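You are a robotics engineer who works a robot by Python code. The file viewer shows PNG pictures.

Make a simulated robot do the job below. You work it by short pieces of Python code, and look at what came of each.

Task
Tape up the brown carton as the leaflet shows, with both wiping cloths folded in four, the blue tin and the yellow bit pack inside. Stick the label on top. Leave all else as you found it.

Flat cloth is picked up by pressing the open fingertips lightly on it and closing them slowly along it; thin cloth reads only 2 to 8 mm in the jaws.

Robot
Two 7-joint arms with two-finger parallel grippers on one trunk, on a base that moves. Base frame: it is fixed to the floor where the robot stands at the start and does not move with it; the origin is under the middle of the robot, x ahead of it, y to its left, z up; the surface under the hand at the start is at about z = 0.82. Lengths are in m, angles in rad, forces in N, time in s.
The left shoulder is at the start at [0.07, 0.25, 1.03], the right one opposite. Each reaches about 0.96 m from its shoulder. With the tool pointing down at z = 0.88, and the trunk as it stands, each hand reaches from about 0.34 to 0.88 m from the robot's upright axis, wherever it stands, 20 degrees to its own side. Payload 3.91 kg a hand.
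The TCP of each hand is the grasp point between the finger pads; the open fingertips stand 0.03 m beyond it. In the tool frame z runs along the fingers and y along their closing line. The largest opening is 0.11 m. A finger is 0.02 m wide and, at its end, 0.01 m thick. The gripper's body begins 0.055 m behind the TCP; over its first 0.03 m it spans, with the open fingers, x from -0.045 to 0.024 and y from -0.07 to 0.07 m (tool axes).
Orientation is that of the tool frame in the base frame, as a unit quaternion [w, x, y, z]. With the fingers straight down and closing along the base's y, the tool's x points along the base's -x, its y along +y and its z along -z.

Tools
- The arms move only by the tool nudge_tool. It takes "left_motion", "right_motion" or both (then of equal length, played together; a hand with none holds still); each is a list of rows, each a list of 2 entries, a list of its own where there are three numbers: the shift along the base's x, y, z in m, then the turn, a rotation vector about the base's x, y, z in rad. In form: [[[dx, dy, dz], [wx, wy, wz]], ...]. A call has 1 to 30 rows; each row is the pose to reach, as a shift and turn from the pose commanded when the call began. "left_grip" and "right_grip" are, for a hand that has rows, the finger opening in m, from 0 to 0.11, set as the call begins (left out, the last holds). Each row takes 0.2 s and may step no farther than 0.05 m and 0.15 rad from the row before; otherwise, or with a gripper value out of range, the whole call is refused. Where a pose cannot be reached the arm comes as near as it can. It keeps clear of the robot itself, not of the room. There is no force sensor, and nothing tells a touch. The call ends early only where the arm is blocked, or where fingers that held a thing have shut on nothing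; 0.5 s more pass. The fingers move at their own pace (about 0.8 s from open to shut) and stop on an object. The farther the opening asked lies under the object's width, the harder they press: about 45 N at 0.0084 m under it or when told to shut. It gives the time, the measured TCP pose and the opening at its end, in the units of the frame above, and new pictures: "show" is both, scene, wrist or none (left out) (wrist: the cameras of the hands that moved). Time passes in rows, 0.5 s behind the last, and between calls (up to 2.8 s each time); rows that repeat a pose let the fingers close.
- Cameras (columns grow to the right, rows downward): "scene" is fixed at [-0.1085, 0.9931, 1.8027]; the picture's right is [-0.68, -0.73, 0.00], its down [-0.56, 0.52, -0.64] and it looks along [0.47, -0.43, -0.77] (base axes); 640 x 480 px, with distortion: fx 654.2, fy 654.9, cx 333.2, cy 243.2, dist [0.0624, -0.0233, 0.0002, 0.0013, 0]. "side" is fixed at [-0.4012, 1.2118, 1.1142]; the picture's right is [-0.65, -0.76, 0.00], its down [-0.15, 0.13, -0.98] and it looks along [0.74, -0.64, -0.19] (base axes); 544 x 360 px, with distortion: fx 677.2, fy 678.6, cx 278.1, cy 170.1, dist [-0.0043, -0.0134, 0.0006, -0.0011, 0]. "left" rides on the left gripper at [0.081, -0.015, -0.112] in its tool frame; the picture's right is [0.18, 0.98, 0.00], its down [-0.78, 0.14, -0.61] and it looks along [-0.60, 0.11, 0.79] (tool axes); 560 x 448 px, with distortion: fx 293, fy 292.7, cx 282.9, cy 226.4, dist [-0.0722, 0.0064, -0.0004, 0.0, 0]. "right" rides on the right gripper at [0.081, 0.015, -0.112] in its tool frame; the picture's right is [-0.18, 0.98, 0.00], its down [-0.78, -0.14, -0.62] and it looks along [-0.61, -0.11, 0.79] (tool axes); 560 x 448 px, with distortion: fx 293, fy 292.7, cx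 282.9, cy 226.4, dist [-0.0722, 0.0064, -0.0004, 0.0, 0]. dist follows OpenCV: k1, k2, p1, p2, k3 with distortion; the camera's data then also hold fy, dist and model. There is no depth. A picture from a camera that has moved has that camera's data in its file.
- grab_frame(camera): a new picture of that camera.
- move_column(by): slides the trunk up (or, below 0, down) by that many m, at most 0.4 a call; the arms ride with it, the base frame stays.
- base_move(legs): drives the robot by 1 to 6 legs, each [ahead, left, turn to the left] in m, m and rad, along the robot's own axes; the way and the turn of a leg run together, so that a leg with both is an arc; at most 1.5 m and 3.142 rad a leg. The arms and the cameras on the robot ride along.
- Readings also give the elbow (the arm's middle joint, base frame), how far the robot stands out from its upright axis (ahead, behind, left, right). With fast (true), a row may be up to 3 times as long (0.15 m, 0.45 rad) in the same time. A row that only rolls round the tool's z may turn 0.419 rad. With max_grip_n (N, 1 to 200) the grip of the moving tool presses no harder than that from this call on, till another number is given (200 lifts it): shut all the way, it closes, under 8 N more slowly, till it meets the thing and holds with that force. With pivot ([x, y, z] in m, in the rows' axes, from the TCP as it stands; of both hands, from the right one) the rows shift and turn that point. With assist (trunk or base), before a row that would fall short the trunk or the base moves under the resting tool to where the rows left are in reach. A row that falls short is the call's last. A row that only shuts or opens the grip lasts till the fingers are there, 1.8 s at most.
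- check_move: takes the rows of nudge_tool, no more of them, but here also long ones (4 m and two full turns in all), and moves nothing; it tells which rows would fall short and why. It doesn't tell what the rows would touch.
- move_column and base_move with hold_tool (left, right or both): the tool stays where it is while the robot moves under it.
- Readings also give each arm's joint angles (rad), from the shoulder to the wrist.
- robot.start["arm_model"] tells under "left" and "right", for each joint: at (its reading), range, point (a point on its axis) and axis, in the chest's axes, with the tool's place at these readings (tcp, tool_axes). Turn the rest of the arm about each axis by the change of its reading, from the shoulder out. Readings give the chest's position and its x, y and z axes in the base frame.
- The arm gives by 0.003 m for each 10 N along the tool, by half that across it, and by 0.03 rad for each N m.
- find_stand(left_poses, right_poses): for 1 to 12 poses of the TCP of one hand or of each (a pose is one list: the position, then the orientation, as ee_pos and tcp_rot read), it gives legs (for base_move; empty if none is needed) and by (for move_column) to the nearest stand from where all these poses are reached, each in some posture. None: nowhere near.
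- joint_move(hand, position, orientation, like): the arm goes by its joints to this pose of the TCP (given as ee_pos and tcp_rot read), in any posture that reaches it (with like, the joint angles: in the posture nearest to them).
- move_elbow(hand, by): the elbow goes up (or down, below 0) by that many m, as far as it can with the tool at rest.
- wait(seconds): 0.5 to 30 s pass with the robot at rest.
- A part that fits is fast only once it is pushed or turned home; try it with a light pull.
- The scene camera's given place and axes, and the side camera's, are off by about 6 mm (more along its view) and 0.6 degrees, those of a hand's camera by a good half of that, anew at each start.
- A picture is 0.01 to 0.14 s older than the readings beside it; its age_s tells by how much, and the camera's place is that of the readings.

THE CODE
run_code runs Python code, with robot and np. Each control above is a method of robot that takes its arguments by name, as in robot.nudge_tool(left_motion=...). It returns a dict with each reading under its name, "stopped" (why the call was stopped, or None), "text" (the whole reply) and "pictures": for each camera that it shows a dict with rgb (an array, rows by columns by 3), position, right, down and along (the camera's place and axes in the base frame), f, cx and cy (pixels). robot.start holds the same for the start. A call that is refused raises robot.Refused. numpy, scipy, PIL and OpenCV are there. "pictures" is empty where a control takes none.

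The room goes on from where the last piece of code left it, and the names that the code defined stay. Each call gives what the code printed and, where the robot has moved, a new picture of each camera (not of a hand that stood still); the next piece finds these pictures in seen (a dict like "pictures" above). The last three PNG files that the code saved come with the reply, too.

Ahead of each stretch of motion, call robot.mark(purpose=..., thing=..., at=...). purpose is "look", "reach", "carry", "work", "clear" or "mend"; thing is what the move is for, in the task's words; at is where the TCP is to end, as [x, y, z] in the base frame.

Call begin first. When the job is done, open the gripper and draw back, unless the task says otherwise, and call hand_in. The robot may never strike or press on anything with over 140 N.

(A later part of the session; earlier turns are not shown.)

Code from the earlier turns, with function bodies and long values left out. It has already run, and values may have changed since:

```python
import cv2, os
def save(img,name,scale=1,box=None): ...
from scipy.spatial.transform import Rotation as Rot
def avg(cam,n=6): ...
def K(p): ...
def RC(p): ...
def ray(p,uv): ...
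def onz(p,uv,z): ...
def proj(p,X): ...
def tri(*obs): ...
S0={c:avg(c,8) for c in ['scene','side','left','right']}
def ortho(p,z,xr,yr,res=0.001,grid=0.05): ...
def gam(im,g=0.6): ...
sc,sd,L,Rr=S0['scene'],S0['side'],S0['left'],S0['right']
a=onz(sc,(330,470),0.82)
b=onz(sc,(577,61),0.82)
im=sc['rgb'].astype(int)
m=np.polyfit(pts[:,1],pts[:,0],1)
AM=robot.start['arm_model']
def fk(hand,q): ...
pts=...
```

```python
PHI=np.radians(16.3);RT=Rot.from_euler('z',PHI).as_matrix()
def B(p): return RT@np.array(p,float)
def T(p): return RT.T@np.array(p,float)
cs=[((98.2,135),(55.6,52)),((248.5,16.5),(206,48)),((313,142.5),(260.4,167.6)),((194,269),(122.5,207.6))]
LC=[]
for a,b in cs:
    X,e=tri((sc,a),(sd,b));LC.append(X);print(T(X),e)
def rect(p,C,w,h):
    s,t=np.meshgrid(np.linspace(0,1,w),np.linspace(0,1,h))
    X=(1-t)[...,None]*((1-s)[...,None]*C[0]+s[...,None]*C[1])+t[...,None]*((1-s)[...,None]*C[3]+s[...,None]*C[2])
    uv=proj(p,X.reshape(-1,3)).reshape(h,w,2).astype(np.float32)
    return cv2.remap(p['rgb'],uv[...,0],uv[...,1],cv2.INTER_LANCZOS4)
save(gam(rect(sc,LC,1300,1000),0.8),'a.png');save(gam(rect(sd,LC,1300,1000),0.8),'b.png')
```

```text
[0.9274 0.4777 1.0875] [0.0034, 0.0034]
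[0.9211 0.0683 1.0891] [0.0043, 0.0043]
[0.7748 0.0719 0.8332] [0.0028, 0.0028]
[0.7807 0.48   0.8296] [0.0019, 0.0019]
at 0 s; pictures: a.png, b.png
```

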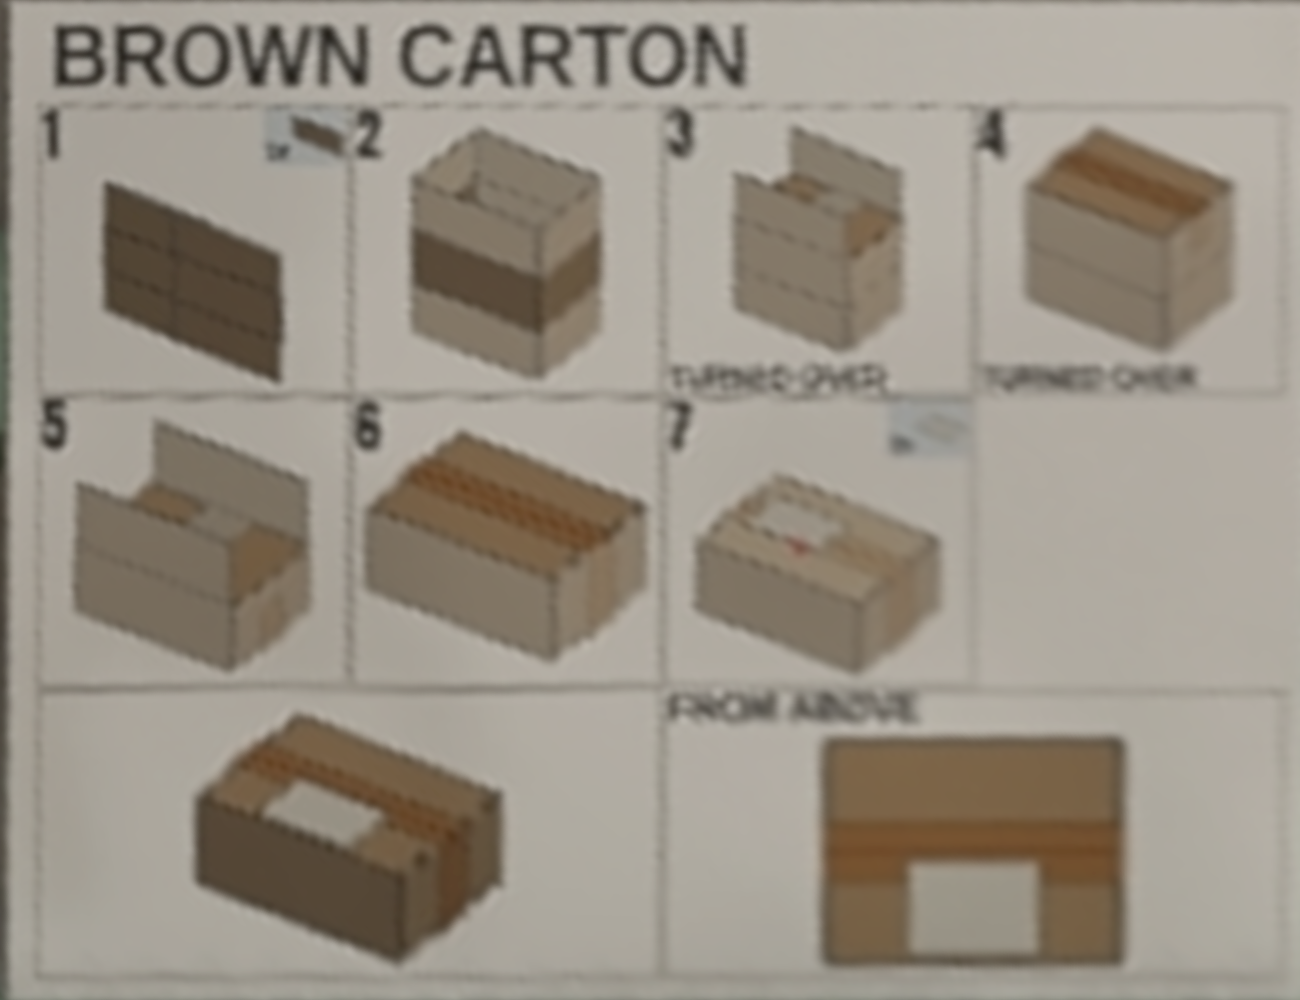

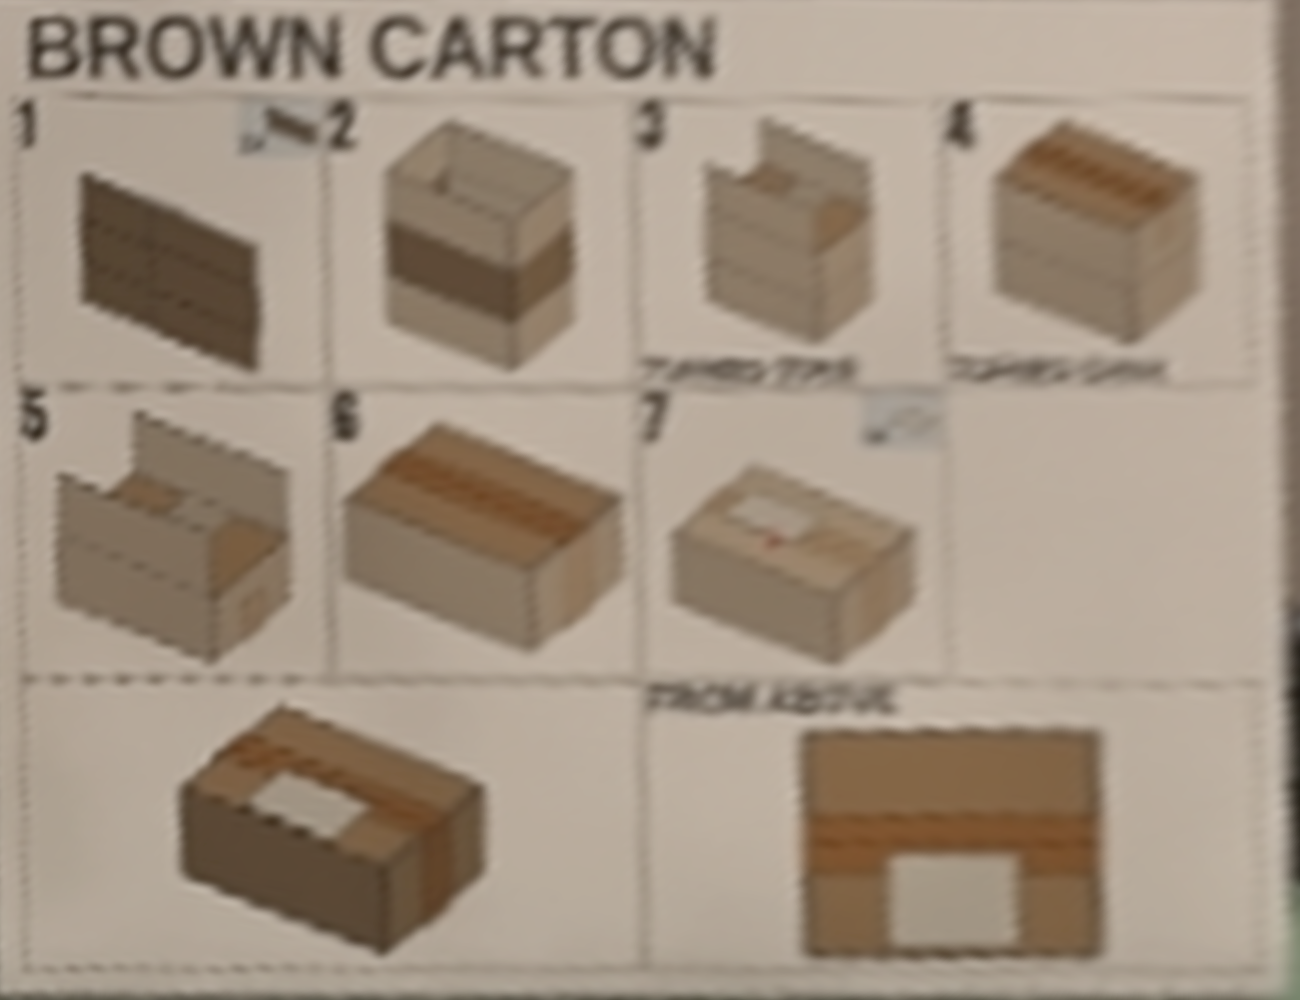

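```python
lib='''
import numpy as np
from scipy.spatial.transform import Rotation as Rot, Slerp
from scipy.optimize import least_squares
def q2R(q): return Rot.from_quat([q[1],q[2],q[3],q[0]]).as_matrix()
def R2q(R):
    q=Rot.from_matrix(R).as_quat();return [float(q[3]),float(q[0]),float(q[1]),float(q[2])]
def Ru(d): return Rot.from_euler('x',d,degrees=True).as_matrix()
def Rv(d): return Rot.from_euler('y',d,degrees=True).as_matrix()
def Rz(d): return Rot.from_euler('z',d,degrees=True).as_matrix()
DOWN=np.diag([-1.,1,-1])
FWD=Rv(-90)@DOWN
def ang(A,Bm): return float(np.linalg.norm(Rot.from_matrix(A@Bm.T).as_rotvec()))
'''
exec(lib)
def ik(hand,p,R,q0,wq=0.002,elbow=None):
    rg=np.array(AM[hand]['range'])
    def f(q):
        pp,RR,pts,_=fk(hand,q)
        e=[(pp-p),0.2*Rot.from_matrix(RR@R.T).as_rotvec(),wq*(q-q0)]
        if elbow is not None: e.append(0.01*(pts[3]-elbow))
        return np.concatenate(e)
    s=least_squares(f,np.clip(q0,rg[:,0]+0.03,rg[:,1]-0.03),bounds=(rg[:,0]+0.02,rg[:,1]-0.02),xtol=1e-6,ftol=1e-7)
    pp,RR,pts,_=fk(hand,s.x)
    return s.x,np.linalg.norm(pp-p)+0.2*ang(RR,R),pts
def ikall(hand,p,R,n=14,seed=0):
    rng=np.random.default_rng(seed);rg=np.array(AM[hand]['range']);out=[]
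    for i in range(n):
        q,e,pts=ik(hand,p,R,rng.uniform(rg[:,0]*0.7,rg[:,1]*0.7),wq=0.0003)
        if e<0.002: out.append((round(float(np.min(np.minimum(q-rg[:,0],rg[:,1]-q))),2),q,pts[3]))
    return sorted(out,key=lambda a:-a[0])
for uv in [(115,278),(255,303),(312,330),(40,295)]:
    print([T(onz(sd,uv,z)) for z in (0.87,0.92,0.96)])
keys={'L squeeze':('left',(0.537,0.63,0.847),Ru(-35)@Rz(-90)@DOWN),
'R squeeze':('right',(0.537,0.19,0.88),Ru(35)@DOWN),
'R open':('right',(0.537,0.37,1.01),Ru(45)@DOWN),
'L fwd':('left',(0.43,0.606,0.93),FWD),'R fwd':('right',(0.43,0.351,0.93),FWD),
'L down':('left',(0.55,0.606,1.08),DOWN),'R down':('right',(0.55,0.351,1.08),DOWN)}
for stand in [(-0.10,0.42,1.03),(-0.10,0.42,1.2)]:
    print(stand)
    for k,(h,p,R) in keys.items():
        o=ikall(h,np.array(p)-stand,R,8)
        print(' ',k,len(o),(o[0][0],o[0][1].round(2),(o[0][2]+stand).round(2)) if o else None)
print(Ru(-35)@Rz(-90)@DOWN, Ru(35)@DOWN)
```

```text
[array([0.457 , 0.8084, 0.87  ]), array([0.3543, 0.9041, 0.92  ]), array([0.272 , 0.9806, 0.96  ])]
[array([0.2974, 0.7851, 0.87  ]), array([0.2273, 0.8855, 0.92  ]), array([0.1712, 0.9659, 0.96  ])]
[array([0.2228, 0.8077, 0.87  ]), array([0.168 , 0.9035, 0.92  ]), array([0.1241, 0.9802, 0.96  ])]
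[array([0.4831, 0.881 , 0.87  ]), array([0.375 , 0.9618, 0.92  ]), array([0.2885, 1.0265, 0.96  ])]
(-0.1, 0.42, 1.03)
  L squeeze 6 (0.28, array([ 0.89,  0.59, -0.54,  1.56, -1.68,  1.73,  2.25]), array([0.24, 0.88, 0.83]))
  R squeeze 5 (0.48, array([ 1.14,  0.79, -0.9 ,  1.56, -1.4 ,  1.53, -2.46]), array([ 0.24, -0.1 ,  0.92]))
  R open 4 (0.78, array([ 1.58,  0.59, -1.3 ,  1.52, -1.11,  1.22, -2.22]), array([ 0.31, -0.04,  1.04]))
  L fwd 5 (0.06, array([ 0.25,  0.41, -0.47,  2.46, -0.4 , -1.16,  0.68]), array([0.08, 0.82, 0.68]))
  R fwd 7 (0.19, array([ 0.16, -0.1 , -0.58,  2.32, -0.69, -1.07,  0.38]), array([0.05, 0.22, 0.64]))
  L down 2 (0.15, array([ 1.94,  0.53, -1.55,  1.32, -1.3 ,  1.85, -2.31]), array([0.3 , 0.85, 1.16]))
  R down 2 (0.18, array([ 1.94,  0.3 , -1.54,  1.21, -1.28,  1.82, -2.19]), array([0.33, 0.07, 1.17]))
(-0.1, 0.42, 1.2)
  L squeeze 5 (0.46, array([ 0.65,  0.53, -0.53,  1.43, -1.84,  1.55,  2.01]), array([0.19, 0.86, 0.93]))
  R squeeze 5 (0.35, array([ 0.92,  0.77, -0.99,  1.46, -1.5 ,  1.3 , -2.65]), array([ 0.21, -0.1 ,  1.03]))
  R open 4 (0.7, array([ 1.11,  0.54, -1.03,  1.56, -1.47,  1.24, -2.31]), array([ 0.29, -0.02,  1.05]))
  L fwd 5 (0.32, array([ 1.16,  0.81, -2.  ,  2.19,  2.45,  1.58, -1.19]), array([0.23, 0.95, 1.08]))
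  R fwd 5 (0.28, array([-0.18, -0.12, -0.46,  2.08, -0.98, -0.52,  0.7 ]), array([-0.09,  0.23,  0.81]))
  L down 2 (0.43, array([ 1.76,  0.61, -1.68,  1.5 , -1.41,  1.58, -2.26]), array([0.3 , 0.88, 1.26]))
  R down 3 (0.49, array([ 2.  ,  0.29, -2.07,  1.4 ,  2.06, -1.31,  0.94]), array([0.32, 0.07, 1.36]))
[[-0.      1.      0.    ]
 [ 0.8192  0.     -0.5736]
 [-0.5736 -0.     -0.8192]] [[-1.      0.      0.    ]
 [ 0.      0.8192  0.5736]
 [ 0.      0.5736 -0.8192]]
at 0 s; pictures: none, as the robot has not moved
```

```python
lib2='''
CMD={};LAST={}
def sync(r,hands=('left','right')):
    LAST['r']=r
    for h in hands: CMD[h]=(T(r[h+'_ee_pos']),RT.T@q2R(r[h+'_tcp_rot']))
def meas(h,r=None):
    r=r or LAST['r'];return T(r[h+'_ee_pos']),RT.T@q2R(r[h+'_tcp_rot'])
def status(r=None):
    r=r or LAST['r']
    print('t',r['clock'],'stopped:',r['stopped'],'base',T(list(r['robot x, y, heading'][:2])+[0])[:2],round(np.degrees(r['robot x, y, heading'][2]-PHI),2),'chest z',r['chest position'][2])
    for h in ('left','right'):
        p,R=meas(h,r);c=CMD[h]
        print(' ',h,p,'err',((p-c[0])*1000).round(1),'rot',np.degrees(Rot.from_matrix(R@c[1].T).as_rotvec()).round(1),'w',r[h+'_gripper_width'],'q',np.round(r[h+'_joint angles'],2),'elb',T(r[h+'_elbow']).round(2))
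def rel(h,poses,start=None):
    p0,R0=start or CMD[h]
    return [[[float(a) for a in B(np.array(p)-p0)],[float(a) for a in B(Rot.from_matrix(R@R0.T).as_rotvec())]] for p,R in poses]
def mark(purpose,thing,at): robot.mark(purpose=purpose,thing=thing,at=[round(float(a),4) for a in B(at)])
def run(left=None,right=None,lg=None,rg=None,quiet=False,**kw):
    n=max(len(left or []),len(right or []))
    if left: left=list(left)+[left[-1]]*(n-len(left))
    if right: right=list(right)+[right[-1]]*(n-len(right))
    k=int(np.ceil(n/30));sz=int(np.ceil(n/k))
    for i in range(0,n,sz):
        a=dict(kw)
        if left:
            a['left_motion']=rel('left',left[i:i+sz])
            if lg is not None and i==0: a['left_grip']=lg
        if right:
            a['right_motion']=rel('right',right[i:i+sz])
            if rg is not None and i==0: a['right_grip']=rg
        r=robot.nudge_tool(**a);LAST['r']=r
        if left: CMD['left']=(np.array(left[i:i+sz][-1][0],float),left[i:i+sz][-1][1])
        if right: CMD['right']=(np.array(right[i:i+sz][-1][0],float),right[i:i+sz][-1][1])
        if r['stopped']:
            print('STOPPED',r['text']);status(r);sync(r,[h for h,m in (('left',left),('right',right)) if m]);raise RuntimeError('stopped')
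    if not quiet: status(r)
    return r
def check(left=None,right=None):
    n=max(len(left or []),len(right or []));a={}
    idx=np.unique(np.round(np.linspace(0,n-1,min(n,30))).astype(int))
    for h,m in (('left',left),('right',right)):
        if m:
            m=list(m)+[m[-1]]*(n-len(m));a[h+'_motion']=rel(h,[m[i] for i in idx])
    r=robot.check_move(**a);print(r['text'][:900]);return r
def dense(wps,rnd=0.35,m=40):
    # polyline through the waypoints with rounded corners
    P=np.array([w[0] for w in wps],float);Rs=Rot.from_matrix([w[1] for w in wps]);k=len(wps)-1
    sl=Slerp(np.arange(k+1),Rs);ts=np.linspace(0,k,k*m+1)
    pos=np.stack([np.interp(ts,np.arange(k+1),P[:,j]) for j in range(3)],1)
    for i in range(1,k):
        la=np.linalg.norm(P[i]-P[i-1]);lb=np.linalg.norm(P[i+1]-P[i]);d=min(rnd*min(la,lb),0.06)
        if d<1e-4: continue
        ta=i-d/la;tb=i+d/lb;A=P[i]+(P[i-1]-P[i])*d/la;C=P[i]+(P[i+1]-P[i])*d/lb
        sel=(ts>=ta)&(ts<=tb);s=np.where(ts[sel]<=i,0.5*(ts[sel]-ta)/(i-ta),0.5+0.5*(ts[sel]-i)/(tb-i))[:,None]
        pos[sel]=(1-s)**2*A+2*s*(1-s)*P[i]+s*s*C
    return list(zip(pos,sl(ts).as_matrix()))
def timed(ds,step=0.04,rstep=0.125,ease=True,n=None):
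    # ds: equally long dense pose lists; gives rows for each
    N=len(ds[0]);c=np.zeros(N)
    for i in range(1,N):
        c[i]=c[i-1]+max(max(np.linalg.norm(d[i][0]-d[i-1][0])/step,ang(d[i][1],d[i-1][1])/rstep) for d in ds)+1e-9
    tot=c[-1]
    if ease:
        k=n or int(np.ceil(tot+1.0));w=np.ones(k)
        if k>=3: w[0]=0.55;w[-1]=0.45
    else:
        k=n or max(1,int(np.ceil(tot)));w=np.ones(k)
    s=np.cumsum(w)/w.sum()*tot;t=np.interp(s,c,np.arange(N));out=[]
    for d in ds:
        P=np.array([a[0] for a in d]);sl=Slerp(np.arange(N),Rot.from_matrix([a[1] for a in d]))
        out.append(list(zip(np.stack([np.interp(t,np.arange(N),P[:,j]) for j in range(3)],1),sl(np.clip(t,0,N-1)).as_matrix())))
    return out
def path(h,wps,start=None,rnd=0.35,**kw):
    return timed([dense([start or CMD[h]]+[(np.array(p,float),R) for p,R in wps],rnd)],**kw)[0]
def path2(wl,wr,rnd=0.35,**kw):
    a=path('left',wl,rnd=rnd,**kw);b=path('right',wr,rnd=rnd,**kw);n=max(len(a),len(b));kw['n']=n
    return path('left',wl,rnd=rnd,**kw),path('right',wr,rnd=rnd,**kw)
def tcam(p):
    p=dict(p)
    for k in ('position','right','down','along'): p[k]=T(p[k])
    return p
def pic(cam,n=4): return tcam(avg(cam,n))
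'''
exec(lib2)
sync(robot.start)
mark('reach','brown carton',(0.537,0.62,1.0))
r=robot.base_move(legs=[[0.0,0.03,float(PHI-0.002)]]);sync(r);status()
G1={c:pic(c,8) for c in ['right','left','scene','side']}
save(gam(G1['right']['rgb'],0.8),'a.png',4,(130,0,430,300))
save(ortho(G1['right'],0.87,(0.35,0.8),(-0.15,0.25),0.0004),'b.png')
```

```text
t 1.4 stopped: None base [0.0036 0.0267] -0.2 chest z 1.0291
  left [0.38   0.466  1.0177] err [0. 0. 0.] rot [0. 0. 0.] w 0.1101 q [ 0.15  1.78  0.27  2.16  2.   -1.8   0.65] elb [0.08 0.67 1.12]
  right [0.4993 0.1166 1.0625] err [0. 0. 0.] rot [0. 0. 0.] w 0.1101 q [ 2.02  0.11 -1.52  1.53 -1.13  1.68 -1.69] elb [ 0.43 -0.25  1.2 ]
at 1 s; pictures: scene, right, left, side, a.png, b.png
```

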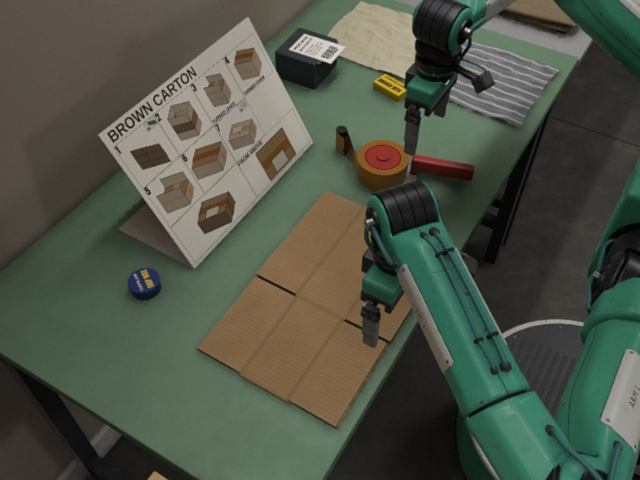

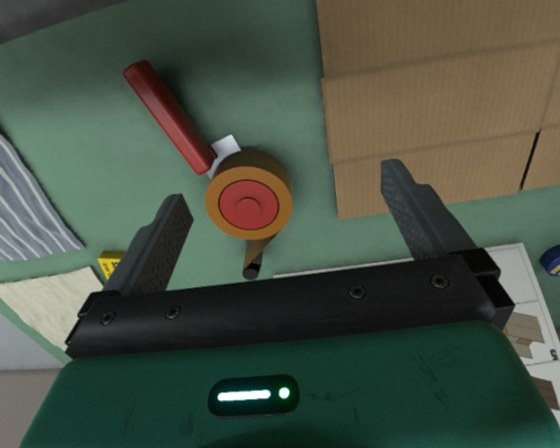

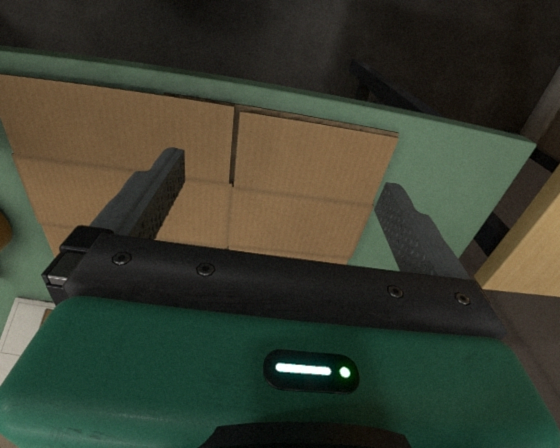

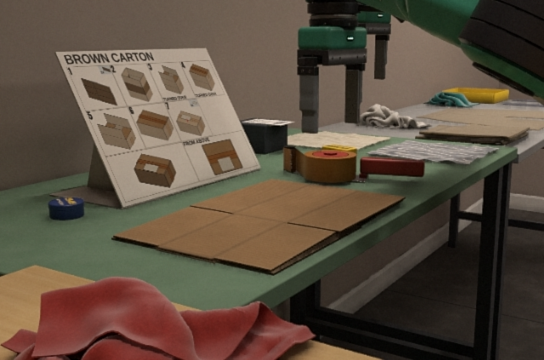

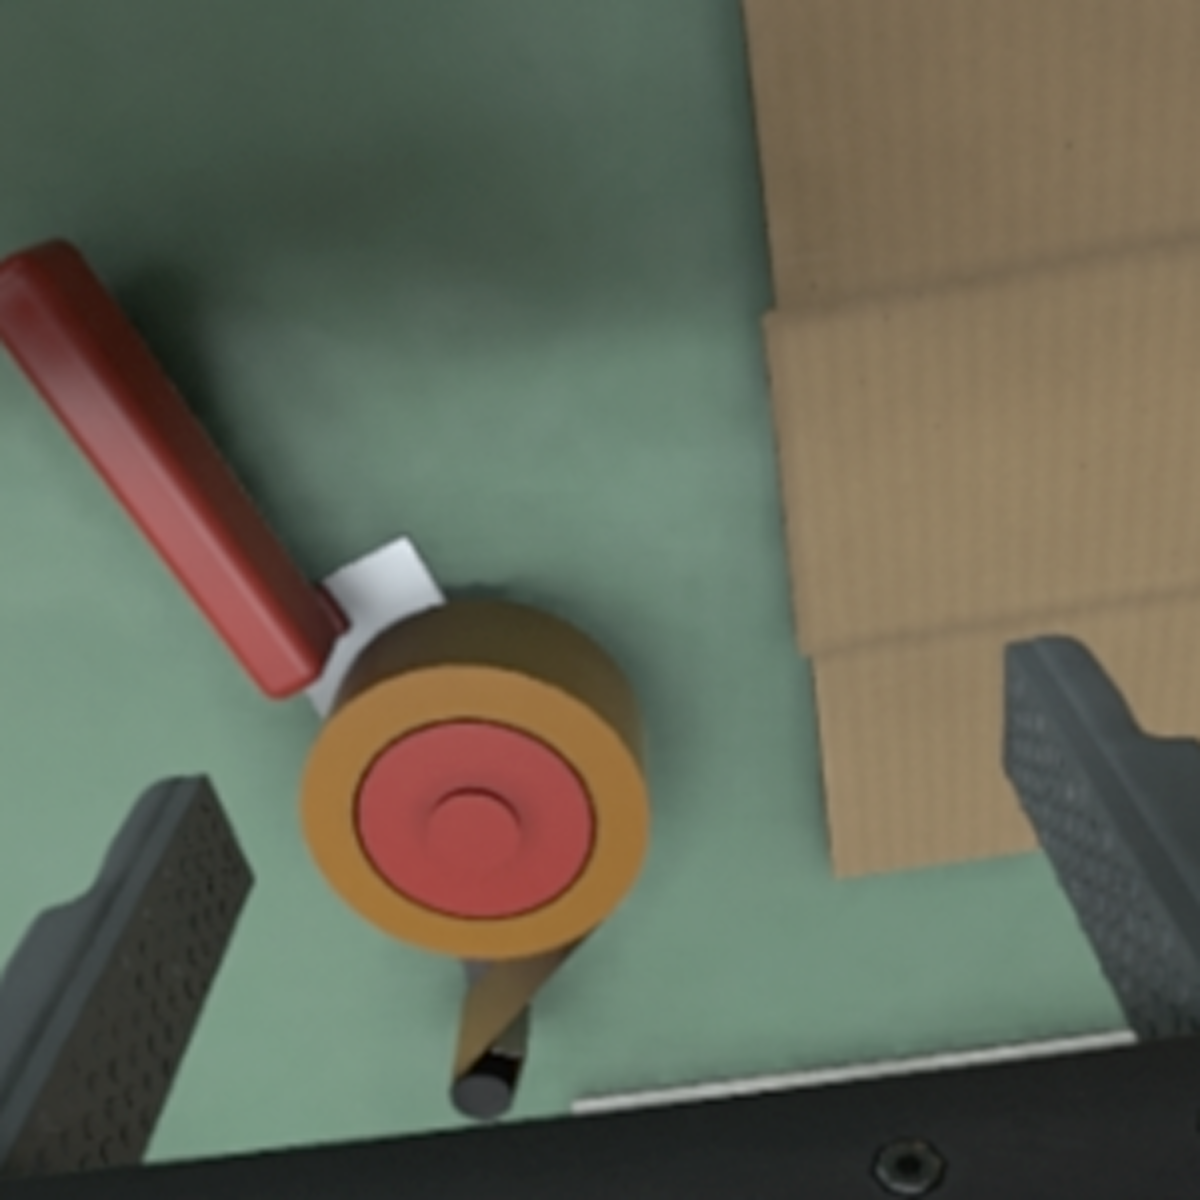

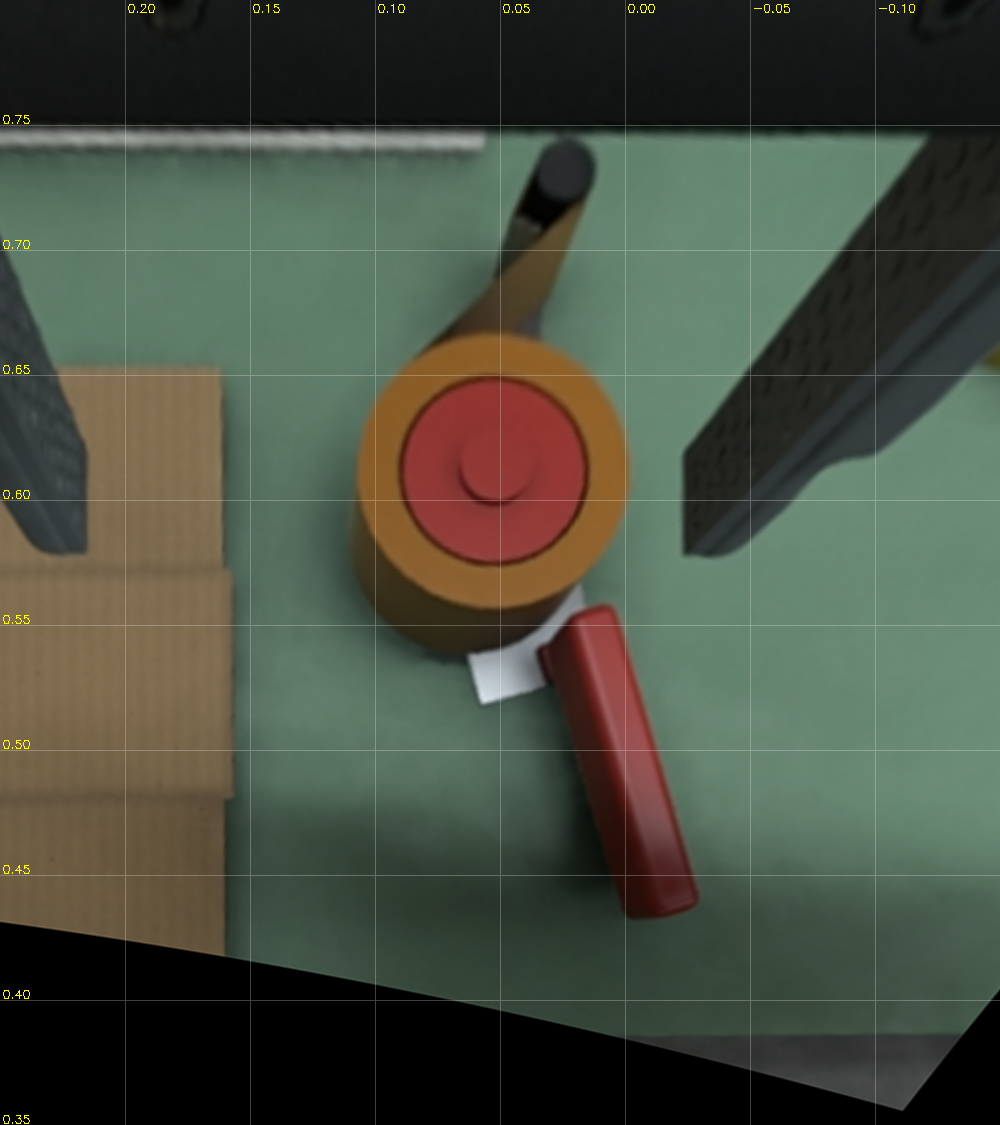

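```python
G1={c:pic(c,30) for c in ['right','left','scene','side']}
def zoom(im,box,s,g=0.6): return cv2.resize(gam(im,g)[box[1]:box[3],box[0]:box[2]],None,fx=s,fy=s,interpolation=cv2.INTER_LANCZOS4)
a=zoom(G1['right']['rgb'],(232,230,287,285),16);b=zoom(G1['scene']['rgb'],(325,118,380,173),16);c=zoom(G1['side']['rgb'],(272,135,327,190),16)
save(np.hstack([a,b]),'a.png');save(c,'b.png')
save(gam(G1['scene']['rgb'],0.7),'c.png',7,(325,110,485,200))
```

```text
at 1 s; pictures: a.png, b.png, c.png
```

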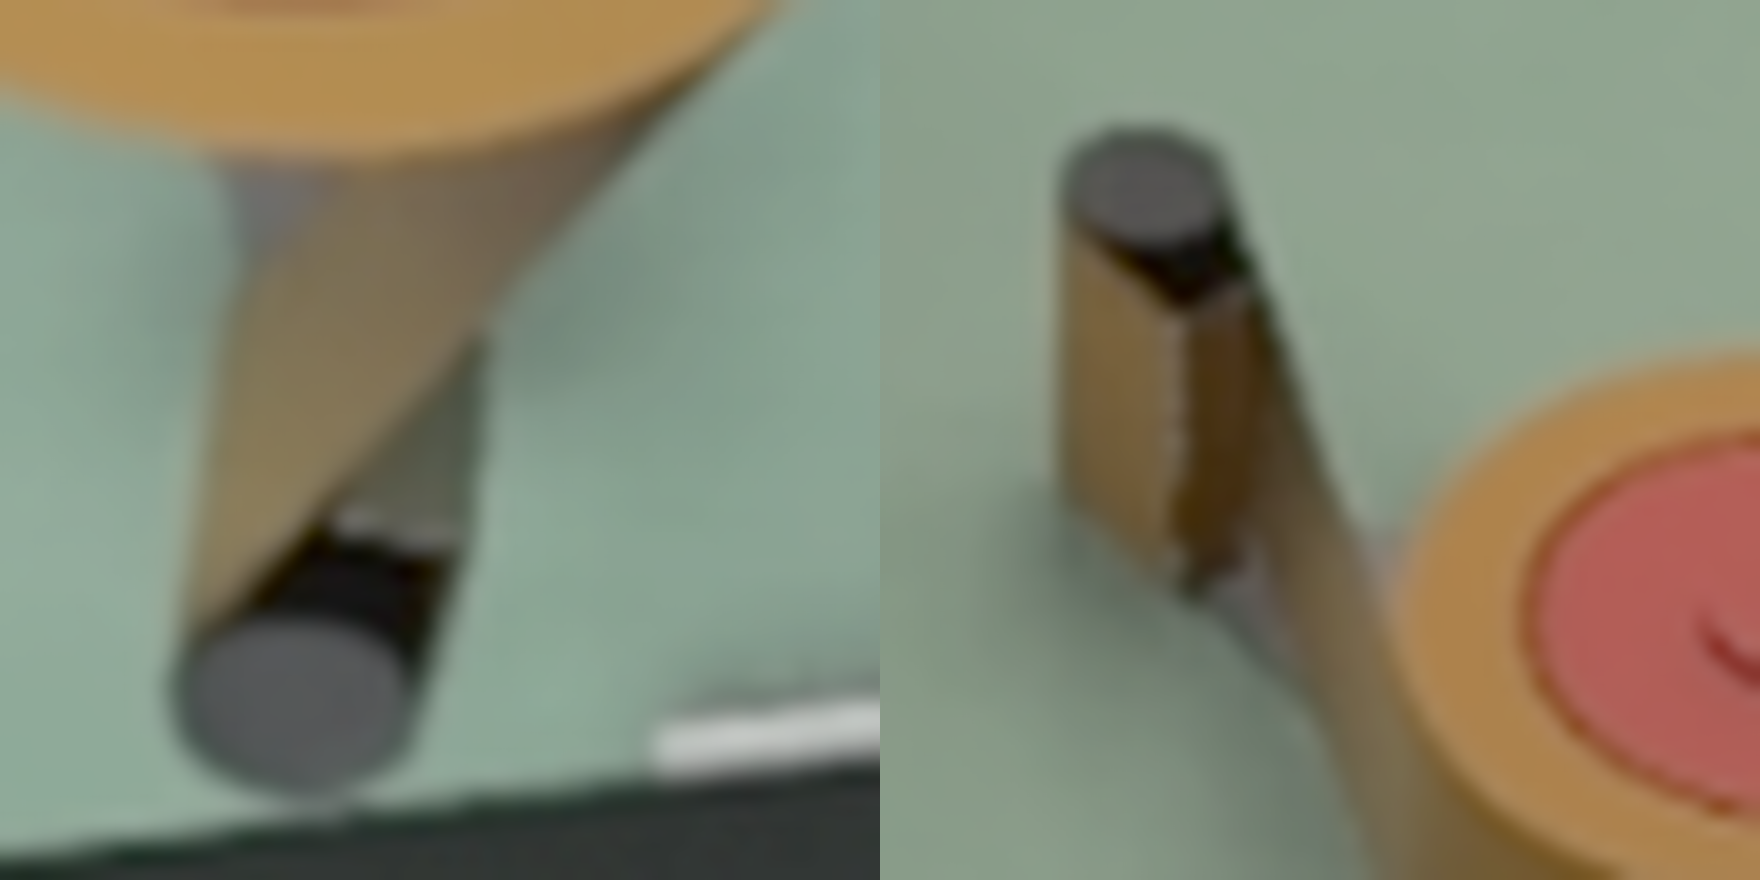

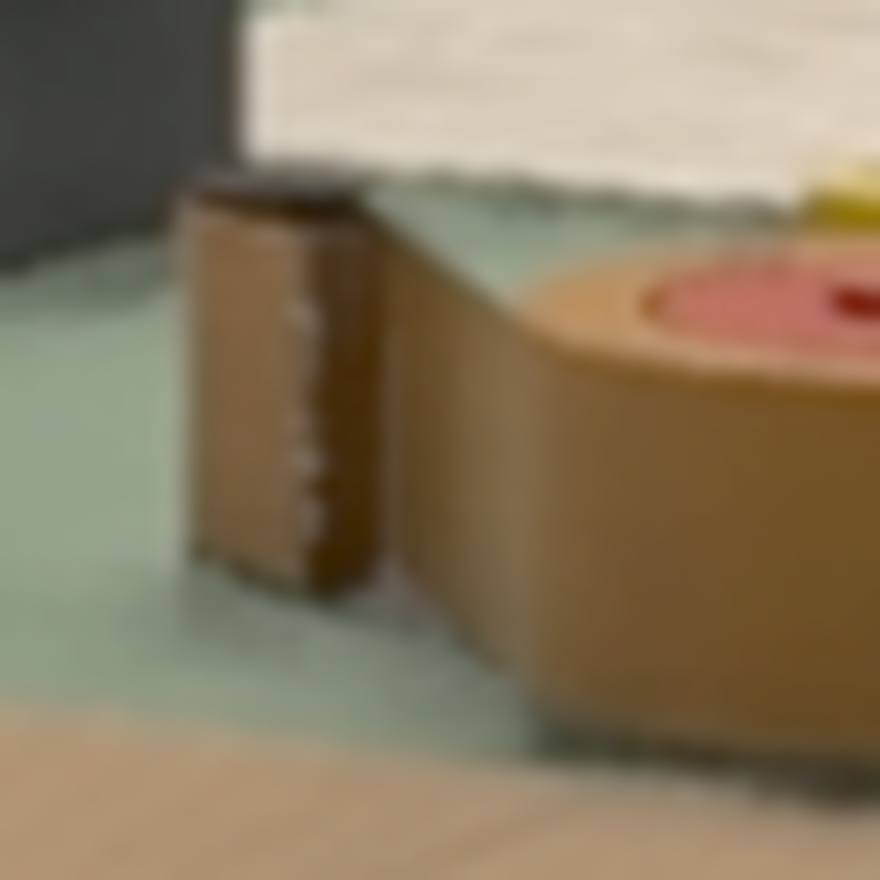

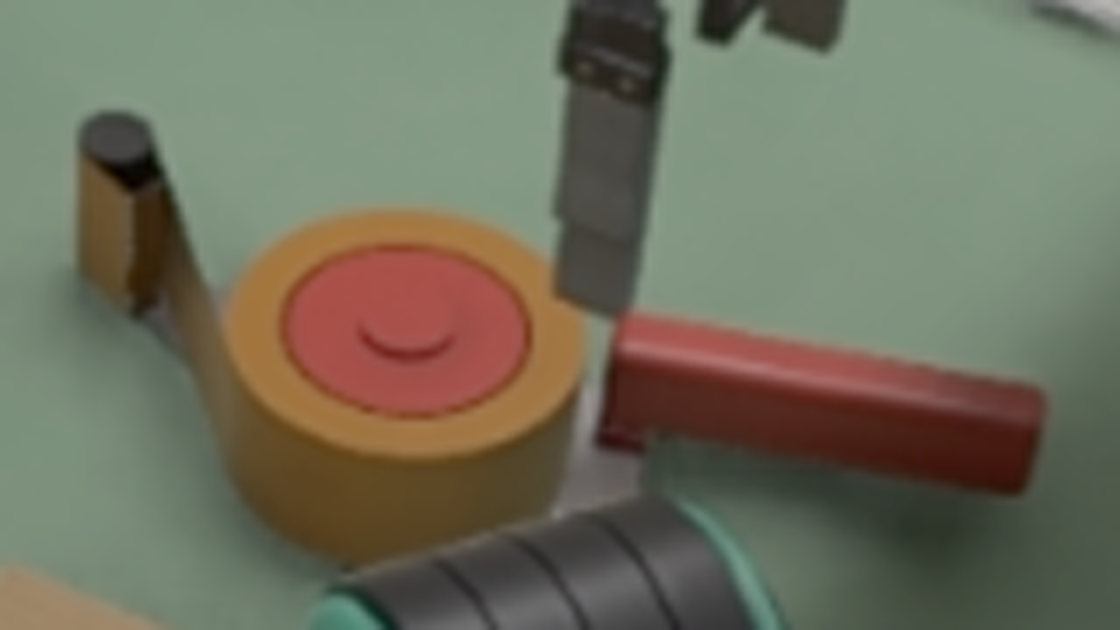

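```python
mark('reach','brown carton',(0.26,0.86,1.22))
r=robot.move_column(by=0.2);sync(r);status()
r=robot.base_move(legs=[[-0.125,0.393,0.0035]]);sync(r);status()
```

```text
t 4.3 stopped: None base [0.0037 0.0267] -0.2 chest z 1.2298
  left [0.3803 0.4678 1.2159] err [0. 0. 0.] rot [0. 0. 0.] w 0.1101 q [ 0.15  1.78  0.27  2.16  1.99 -1.8   0.65] elb [0.08 0.67 1.32]
  right [0.4993 0.1178 1.2616] err [0. 0. 0.] rot [0. 0. 0.] w 0.1101 q [ 2.02  0.12 -1.52  1.53 -1.13  1.68 -1.69] elb [ 0.43 -0.25  1.4 ]
t 7.3 stopped: None base [-0.122   0.4125] 0.2 chest z 1.2295
  left [0.252  0.8559 1.2167] err [0. 0. 0.] rot [0. 0. 0.] w 0.1101 q [ 0.15  1.78  0.27  2.16  2.   -1.8   0.65] elb [-0.05  1.05  1.32]
  right [0.3729 0.5073 1.2621] err [0. 0. 0.] rot [0. 0. 0.] w 0.1101 q [ 2.02  0.11 -1.52  1.53 -1.13  1.68 -1.69] elb [0.31 0.14 1.4 ]
at 7 s; pictures: scene, right, left, side
```

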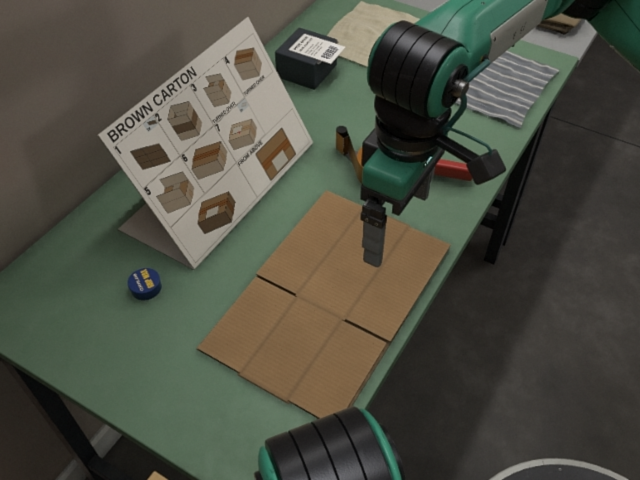

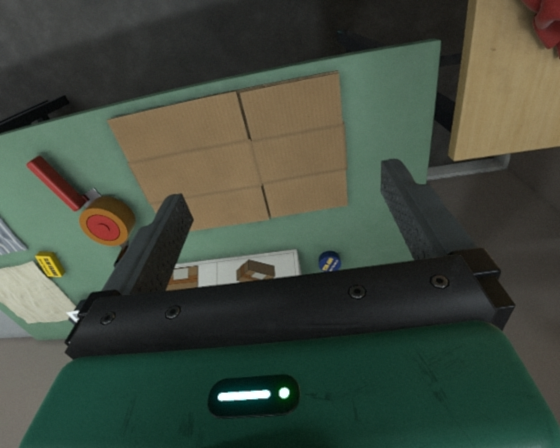

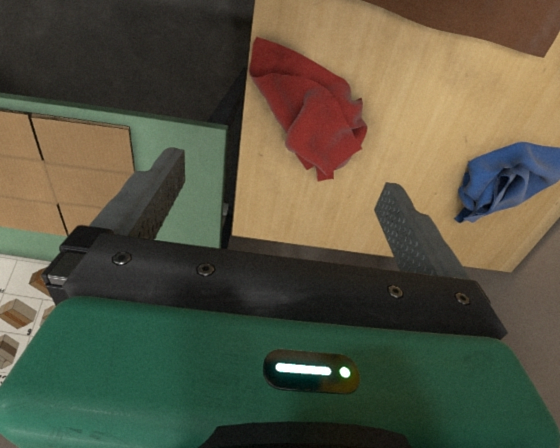

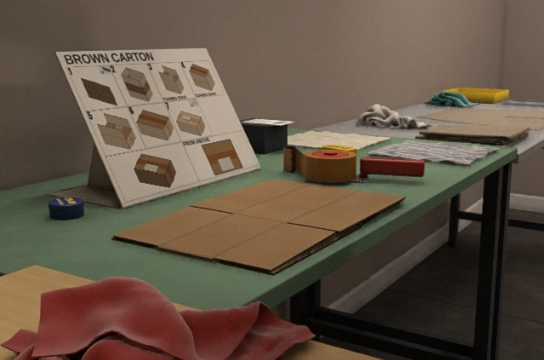

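```python
G2={c:pic(c,10) for c in ['right','left','scene','side']}
G0={c:tcam(S0[c]) for c in S0}
def montage(items,half=14,s=9,cols=6,g=0.7):
    tiles=[]
    for p,uv,lab in items:
        u,v=uv;M=np.array([[s,0,-(u-half)*s],[0,s,-(v-half)*s]],float)
        t=cv2.warpAffine(gam(p['rgb'],g),M,(2*half*s,2*half*s),flags=cv2.INTER_CUBIC)
        c=half*s
        for k in range(-half+2,half-1,2): cv2.line(t,(c+k*s,0),(c+k*s,8 if k else 16),(255,255,0),1);cv2.line(t,(0,c+k*s),(8 if k else 16,c+k*s),(255,255,0),1)
        cv2.drawMarker(t,(c,c),(255,0,0),cv2.MARKER_CROSS,10,1)
        cv2.putText(t,'%s %.1f,%.1f'%(lab,u,v),(12,2*c-8),0,0.45,(255,255,255),1);t[:,-2:]=0;t[-2:]=0;tiles.append(t)
    while len(tiles)%cols: tiles.append(np.zeros_like(tiles[0]))
    return np.vstack([np.hstack(tiles[i:i+cols]) for i in range(0,len(tiles),cols)])
o=[ortho(G2['scene'],0.833,(0.35,0.72),(0.12,0.66),0.0007),ortho(G2['right'],0.833,(0.35,0.72),(0.12,0.66),0.0007),ortho(G1['right'],0.833,(0.35,0.72),(0.12,0.66),0.0007),ortho(G1['left'],0.833,(0.35,0.72),(0.12,0.66),0.0007)]
save(np.vstack([np.hstack(o[:2]),np.hstack(o[2:])]),'a.png')
```

```text
at 7 s; pictures: a.png
```

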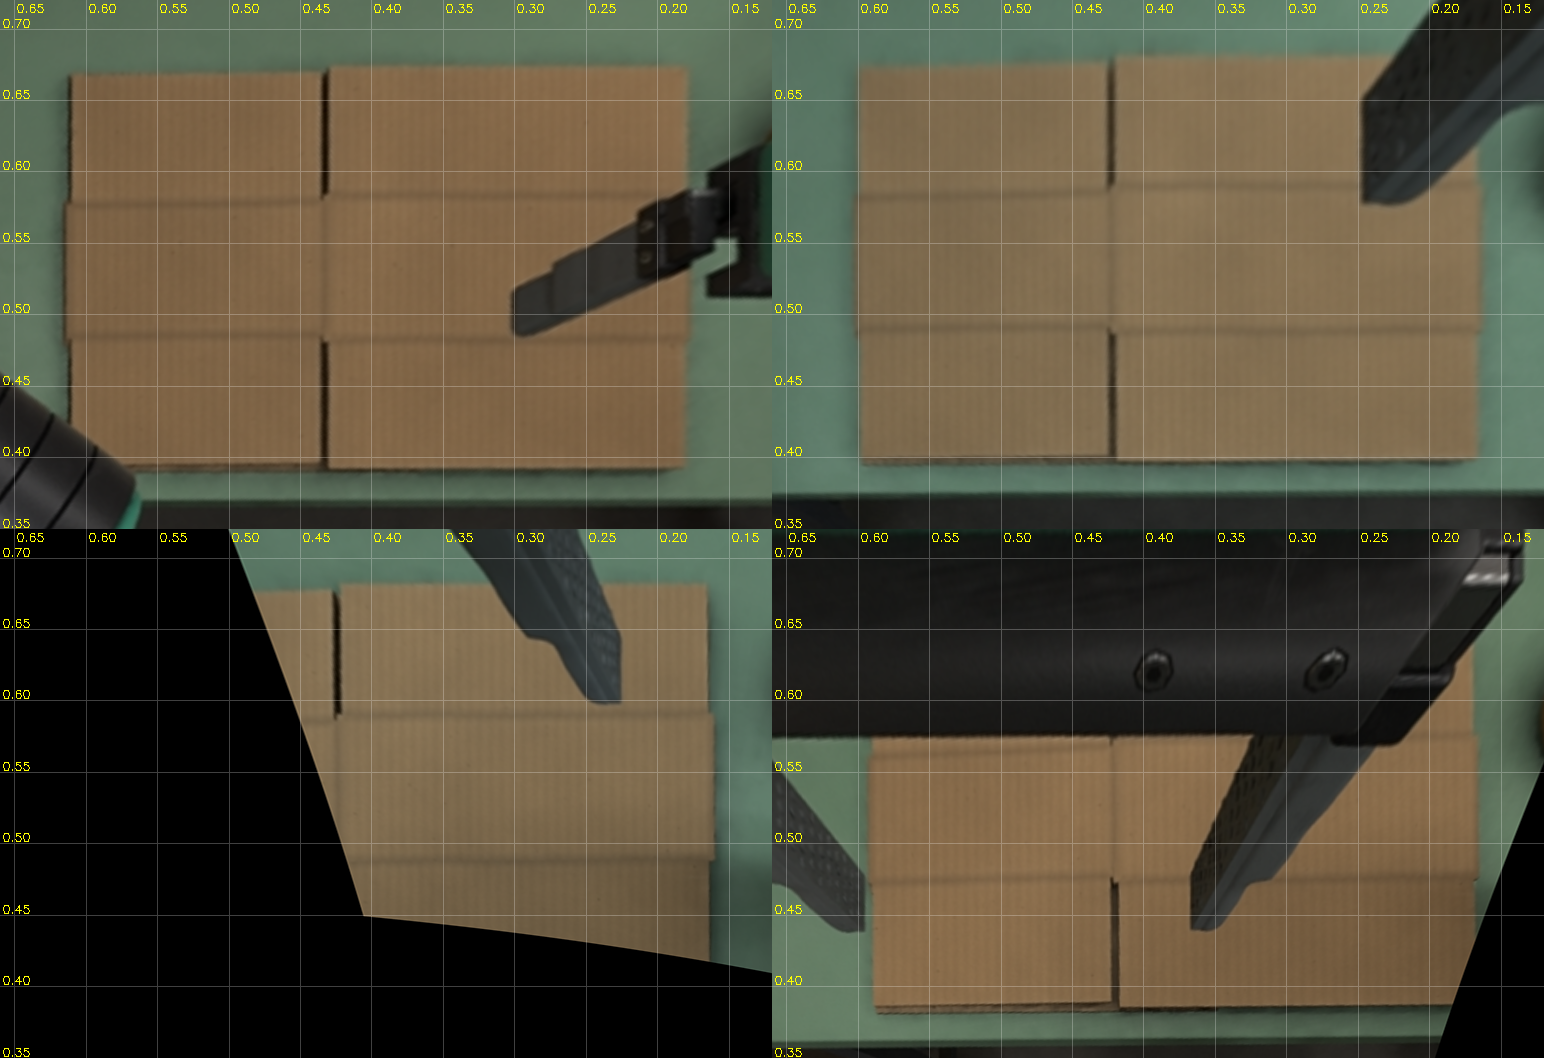

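```python
items=[]
for h in ['left','right']:
    p,R=meas(h)
    for sy in (-1,1):
        for sx in (1,-1):
            X=p+R@np.array([0.01*sx,0.055*sy,0.03])
            items.append((G2[h],proj(G2[h],X)[0],'%s %d %d'%(h[0],sy,sx)))
    print(h,R.T@(G2[h]['position']-p),R.T@G2[h]['right'],R.T@G2[h]['down'],R.T@G2[h]['along'])
save(montage(items,half=16,s=11,cols=4),'a.png')
save(gam(G2['scene']['rgb'],0.55),'b.png',5,(340,90,520,280))
```

```text
left [ 0.0811 -0.0145 -0.1115] [0.177  0.9843 0.0022] [-0.7748  0.1407 -0.6162] [-0.6069  0.1074  0.7876]
right [ 0.081   0.0153 -0.1119] [-0.1778  0.9841  0.0021] [-0.776  -0.139  -0.6153] [-0.6052 -0.1109  0.7884]
at 7 s; pictures: a.png, b.png
```

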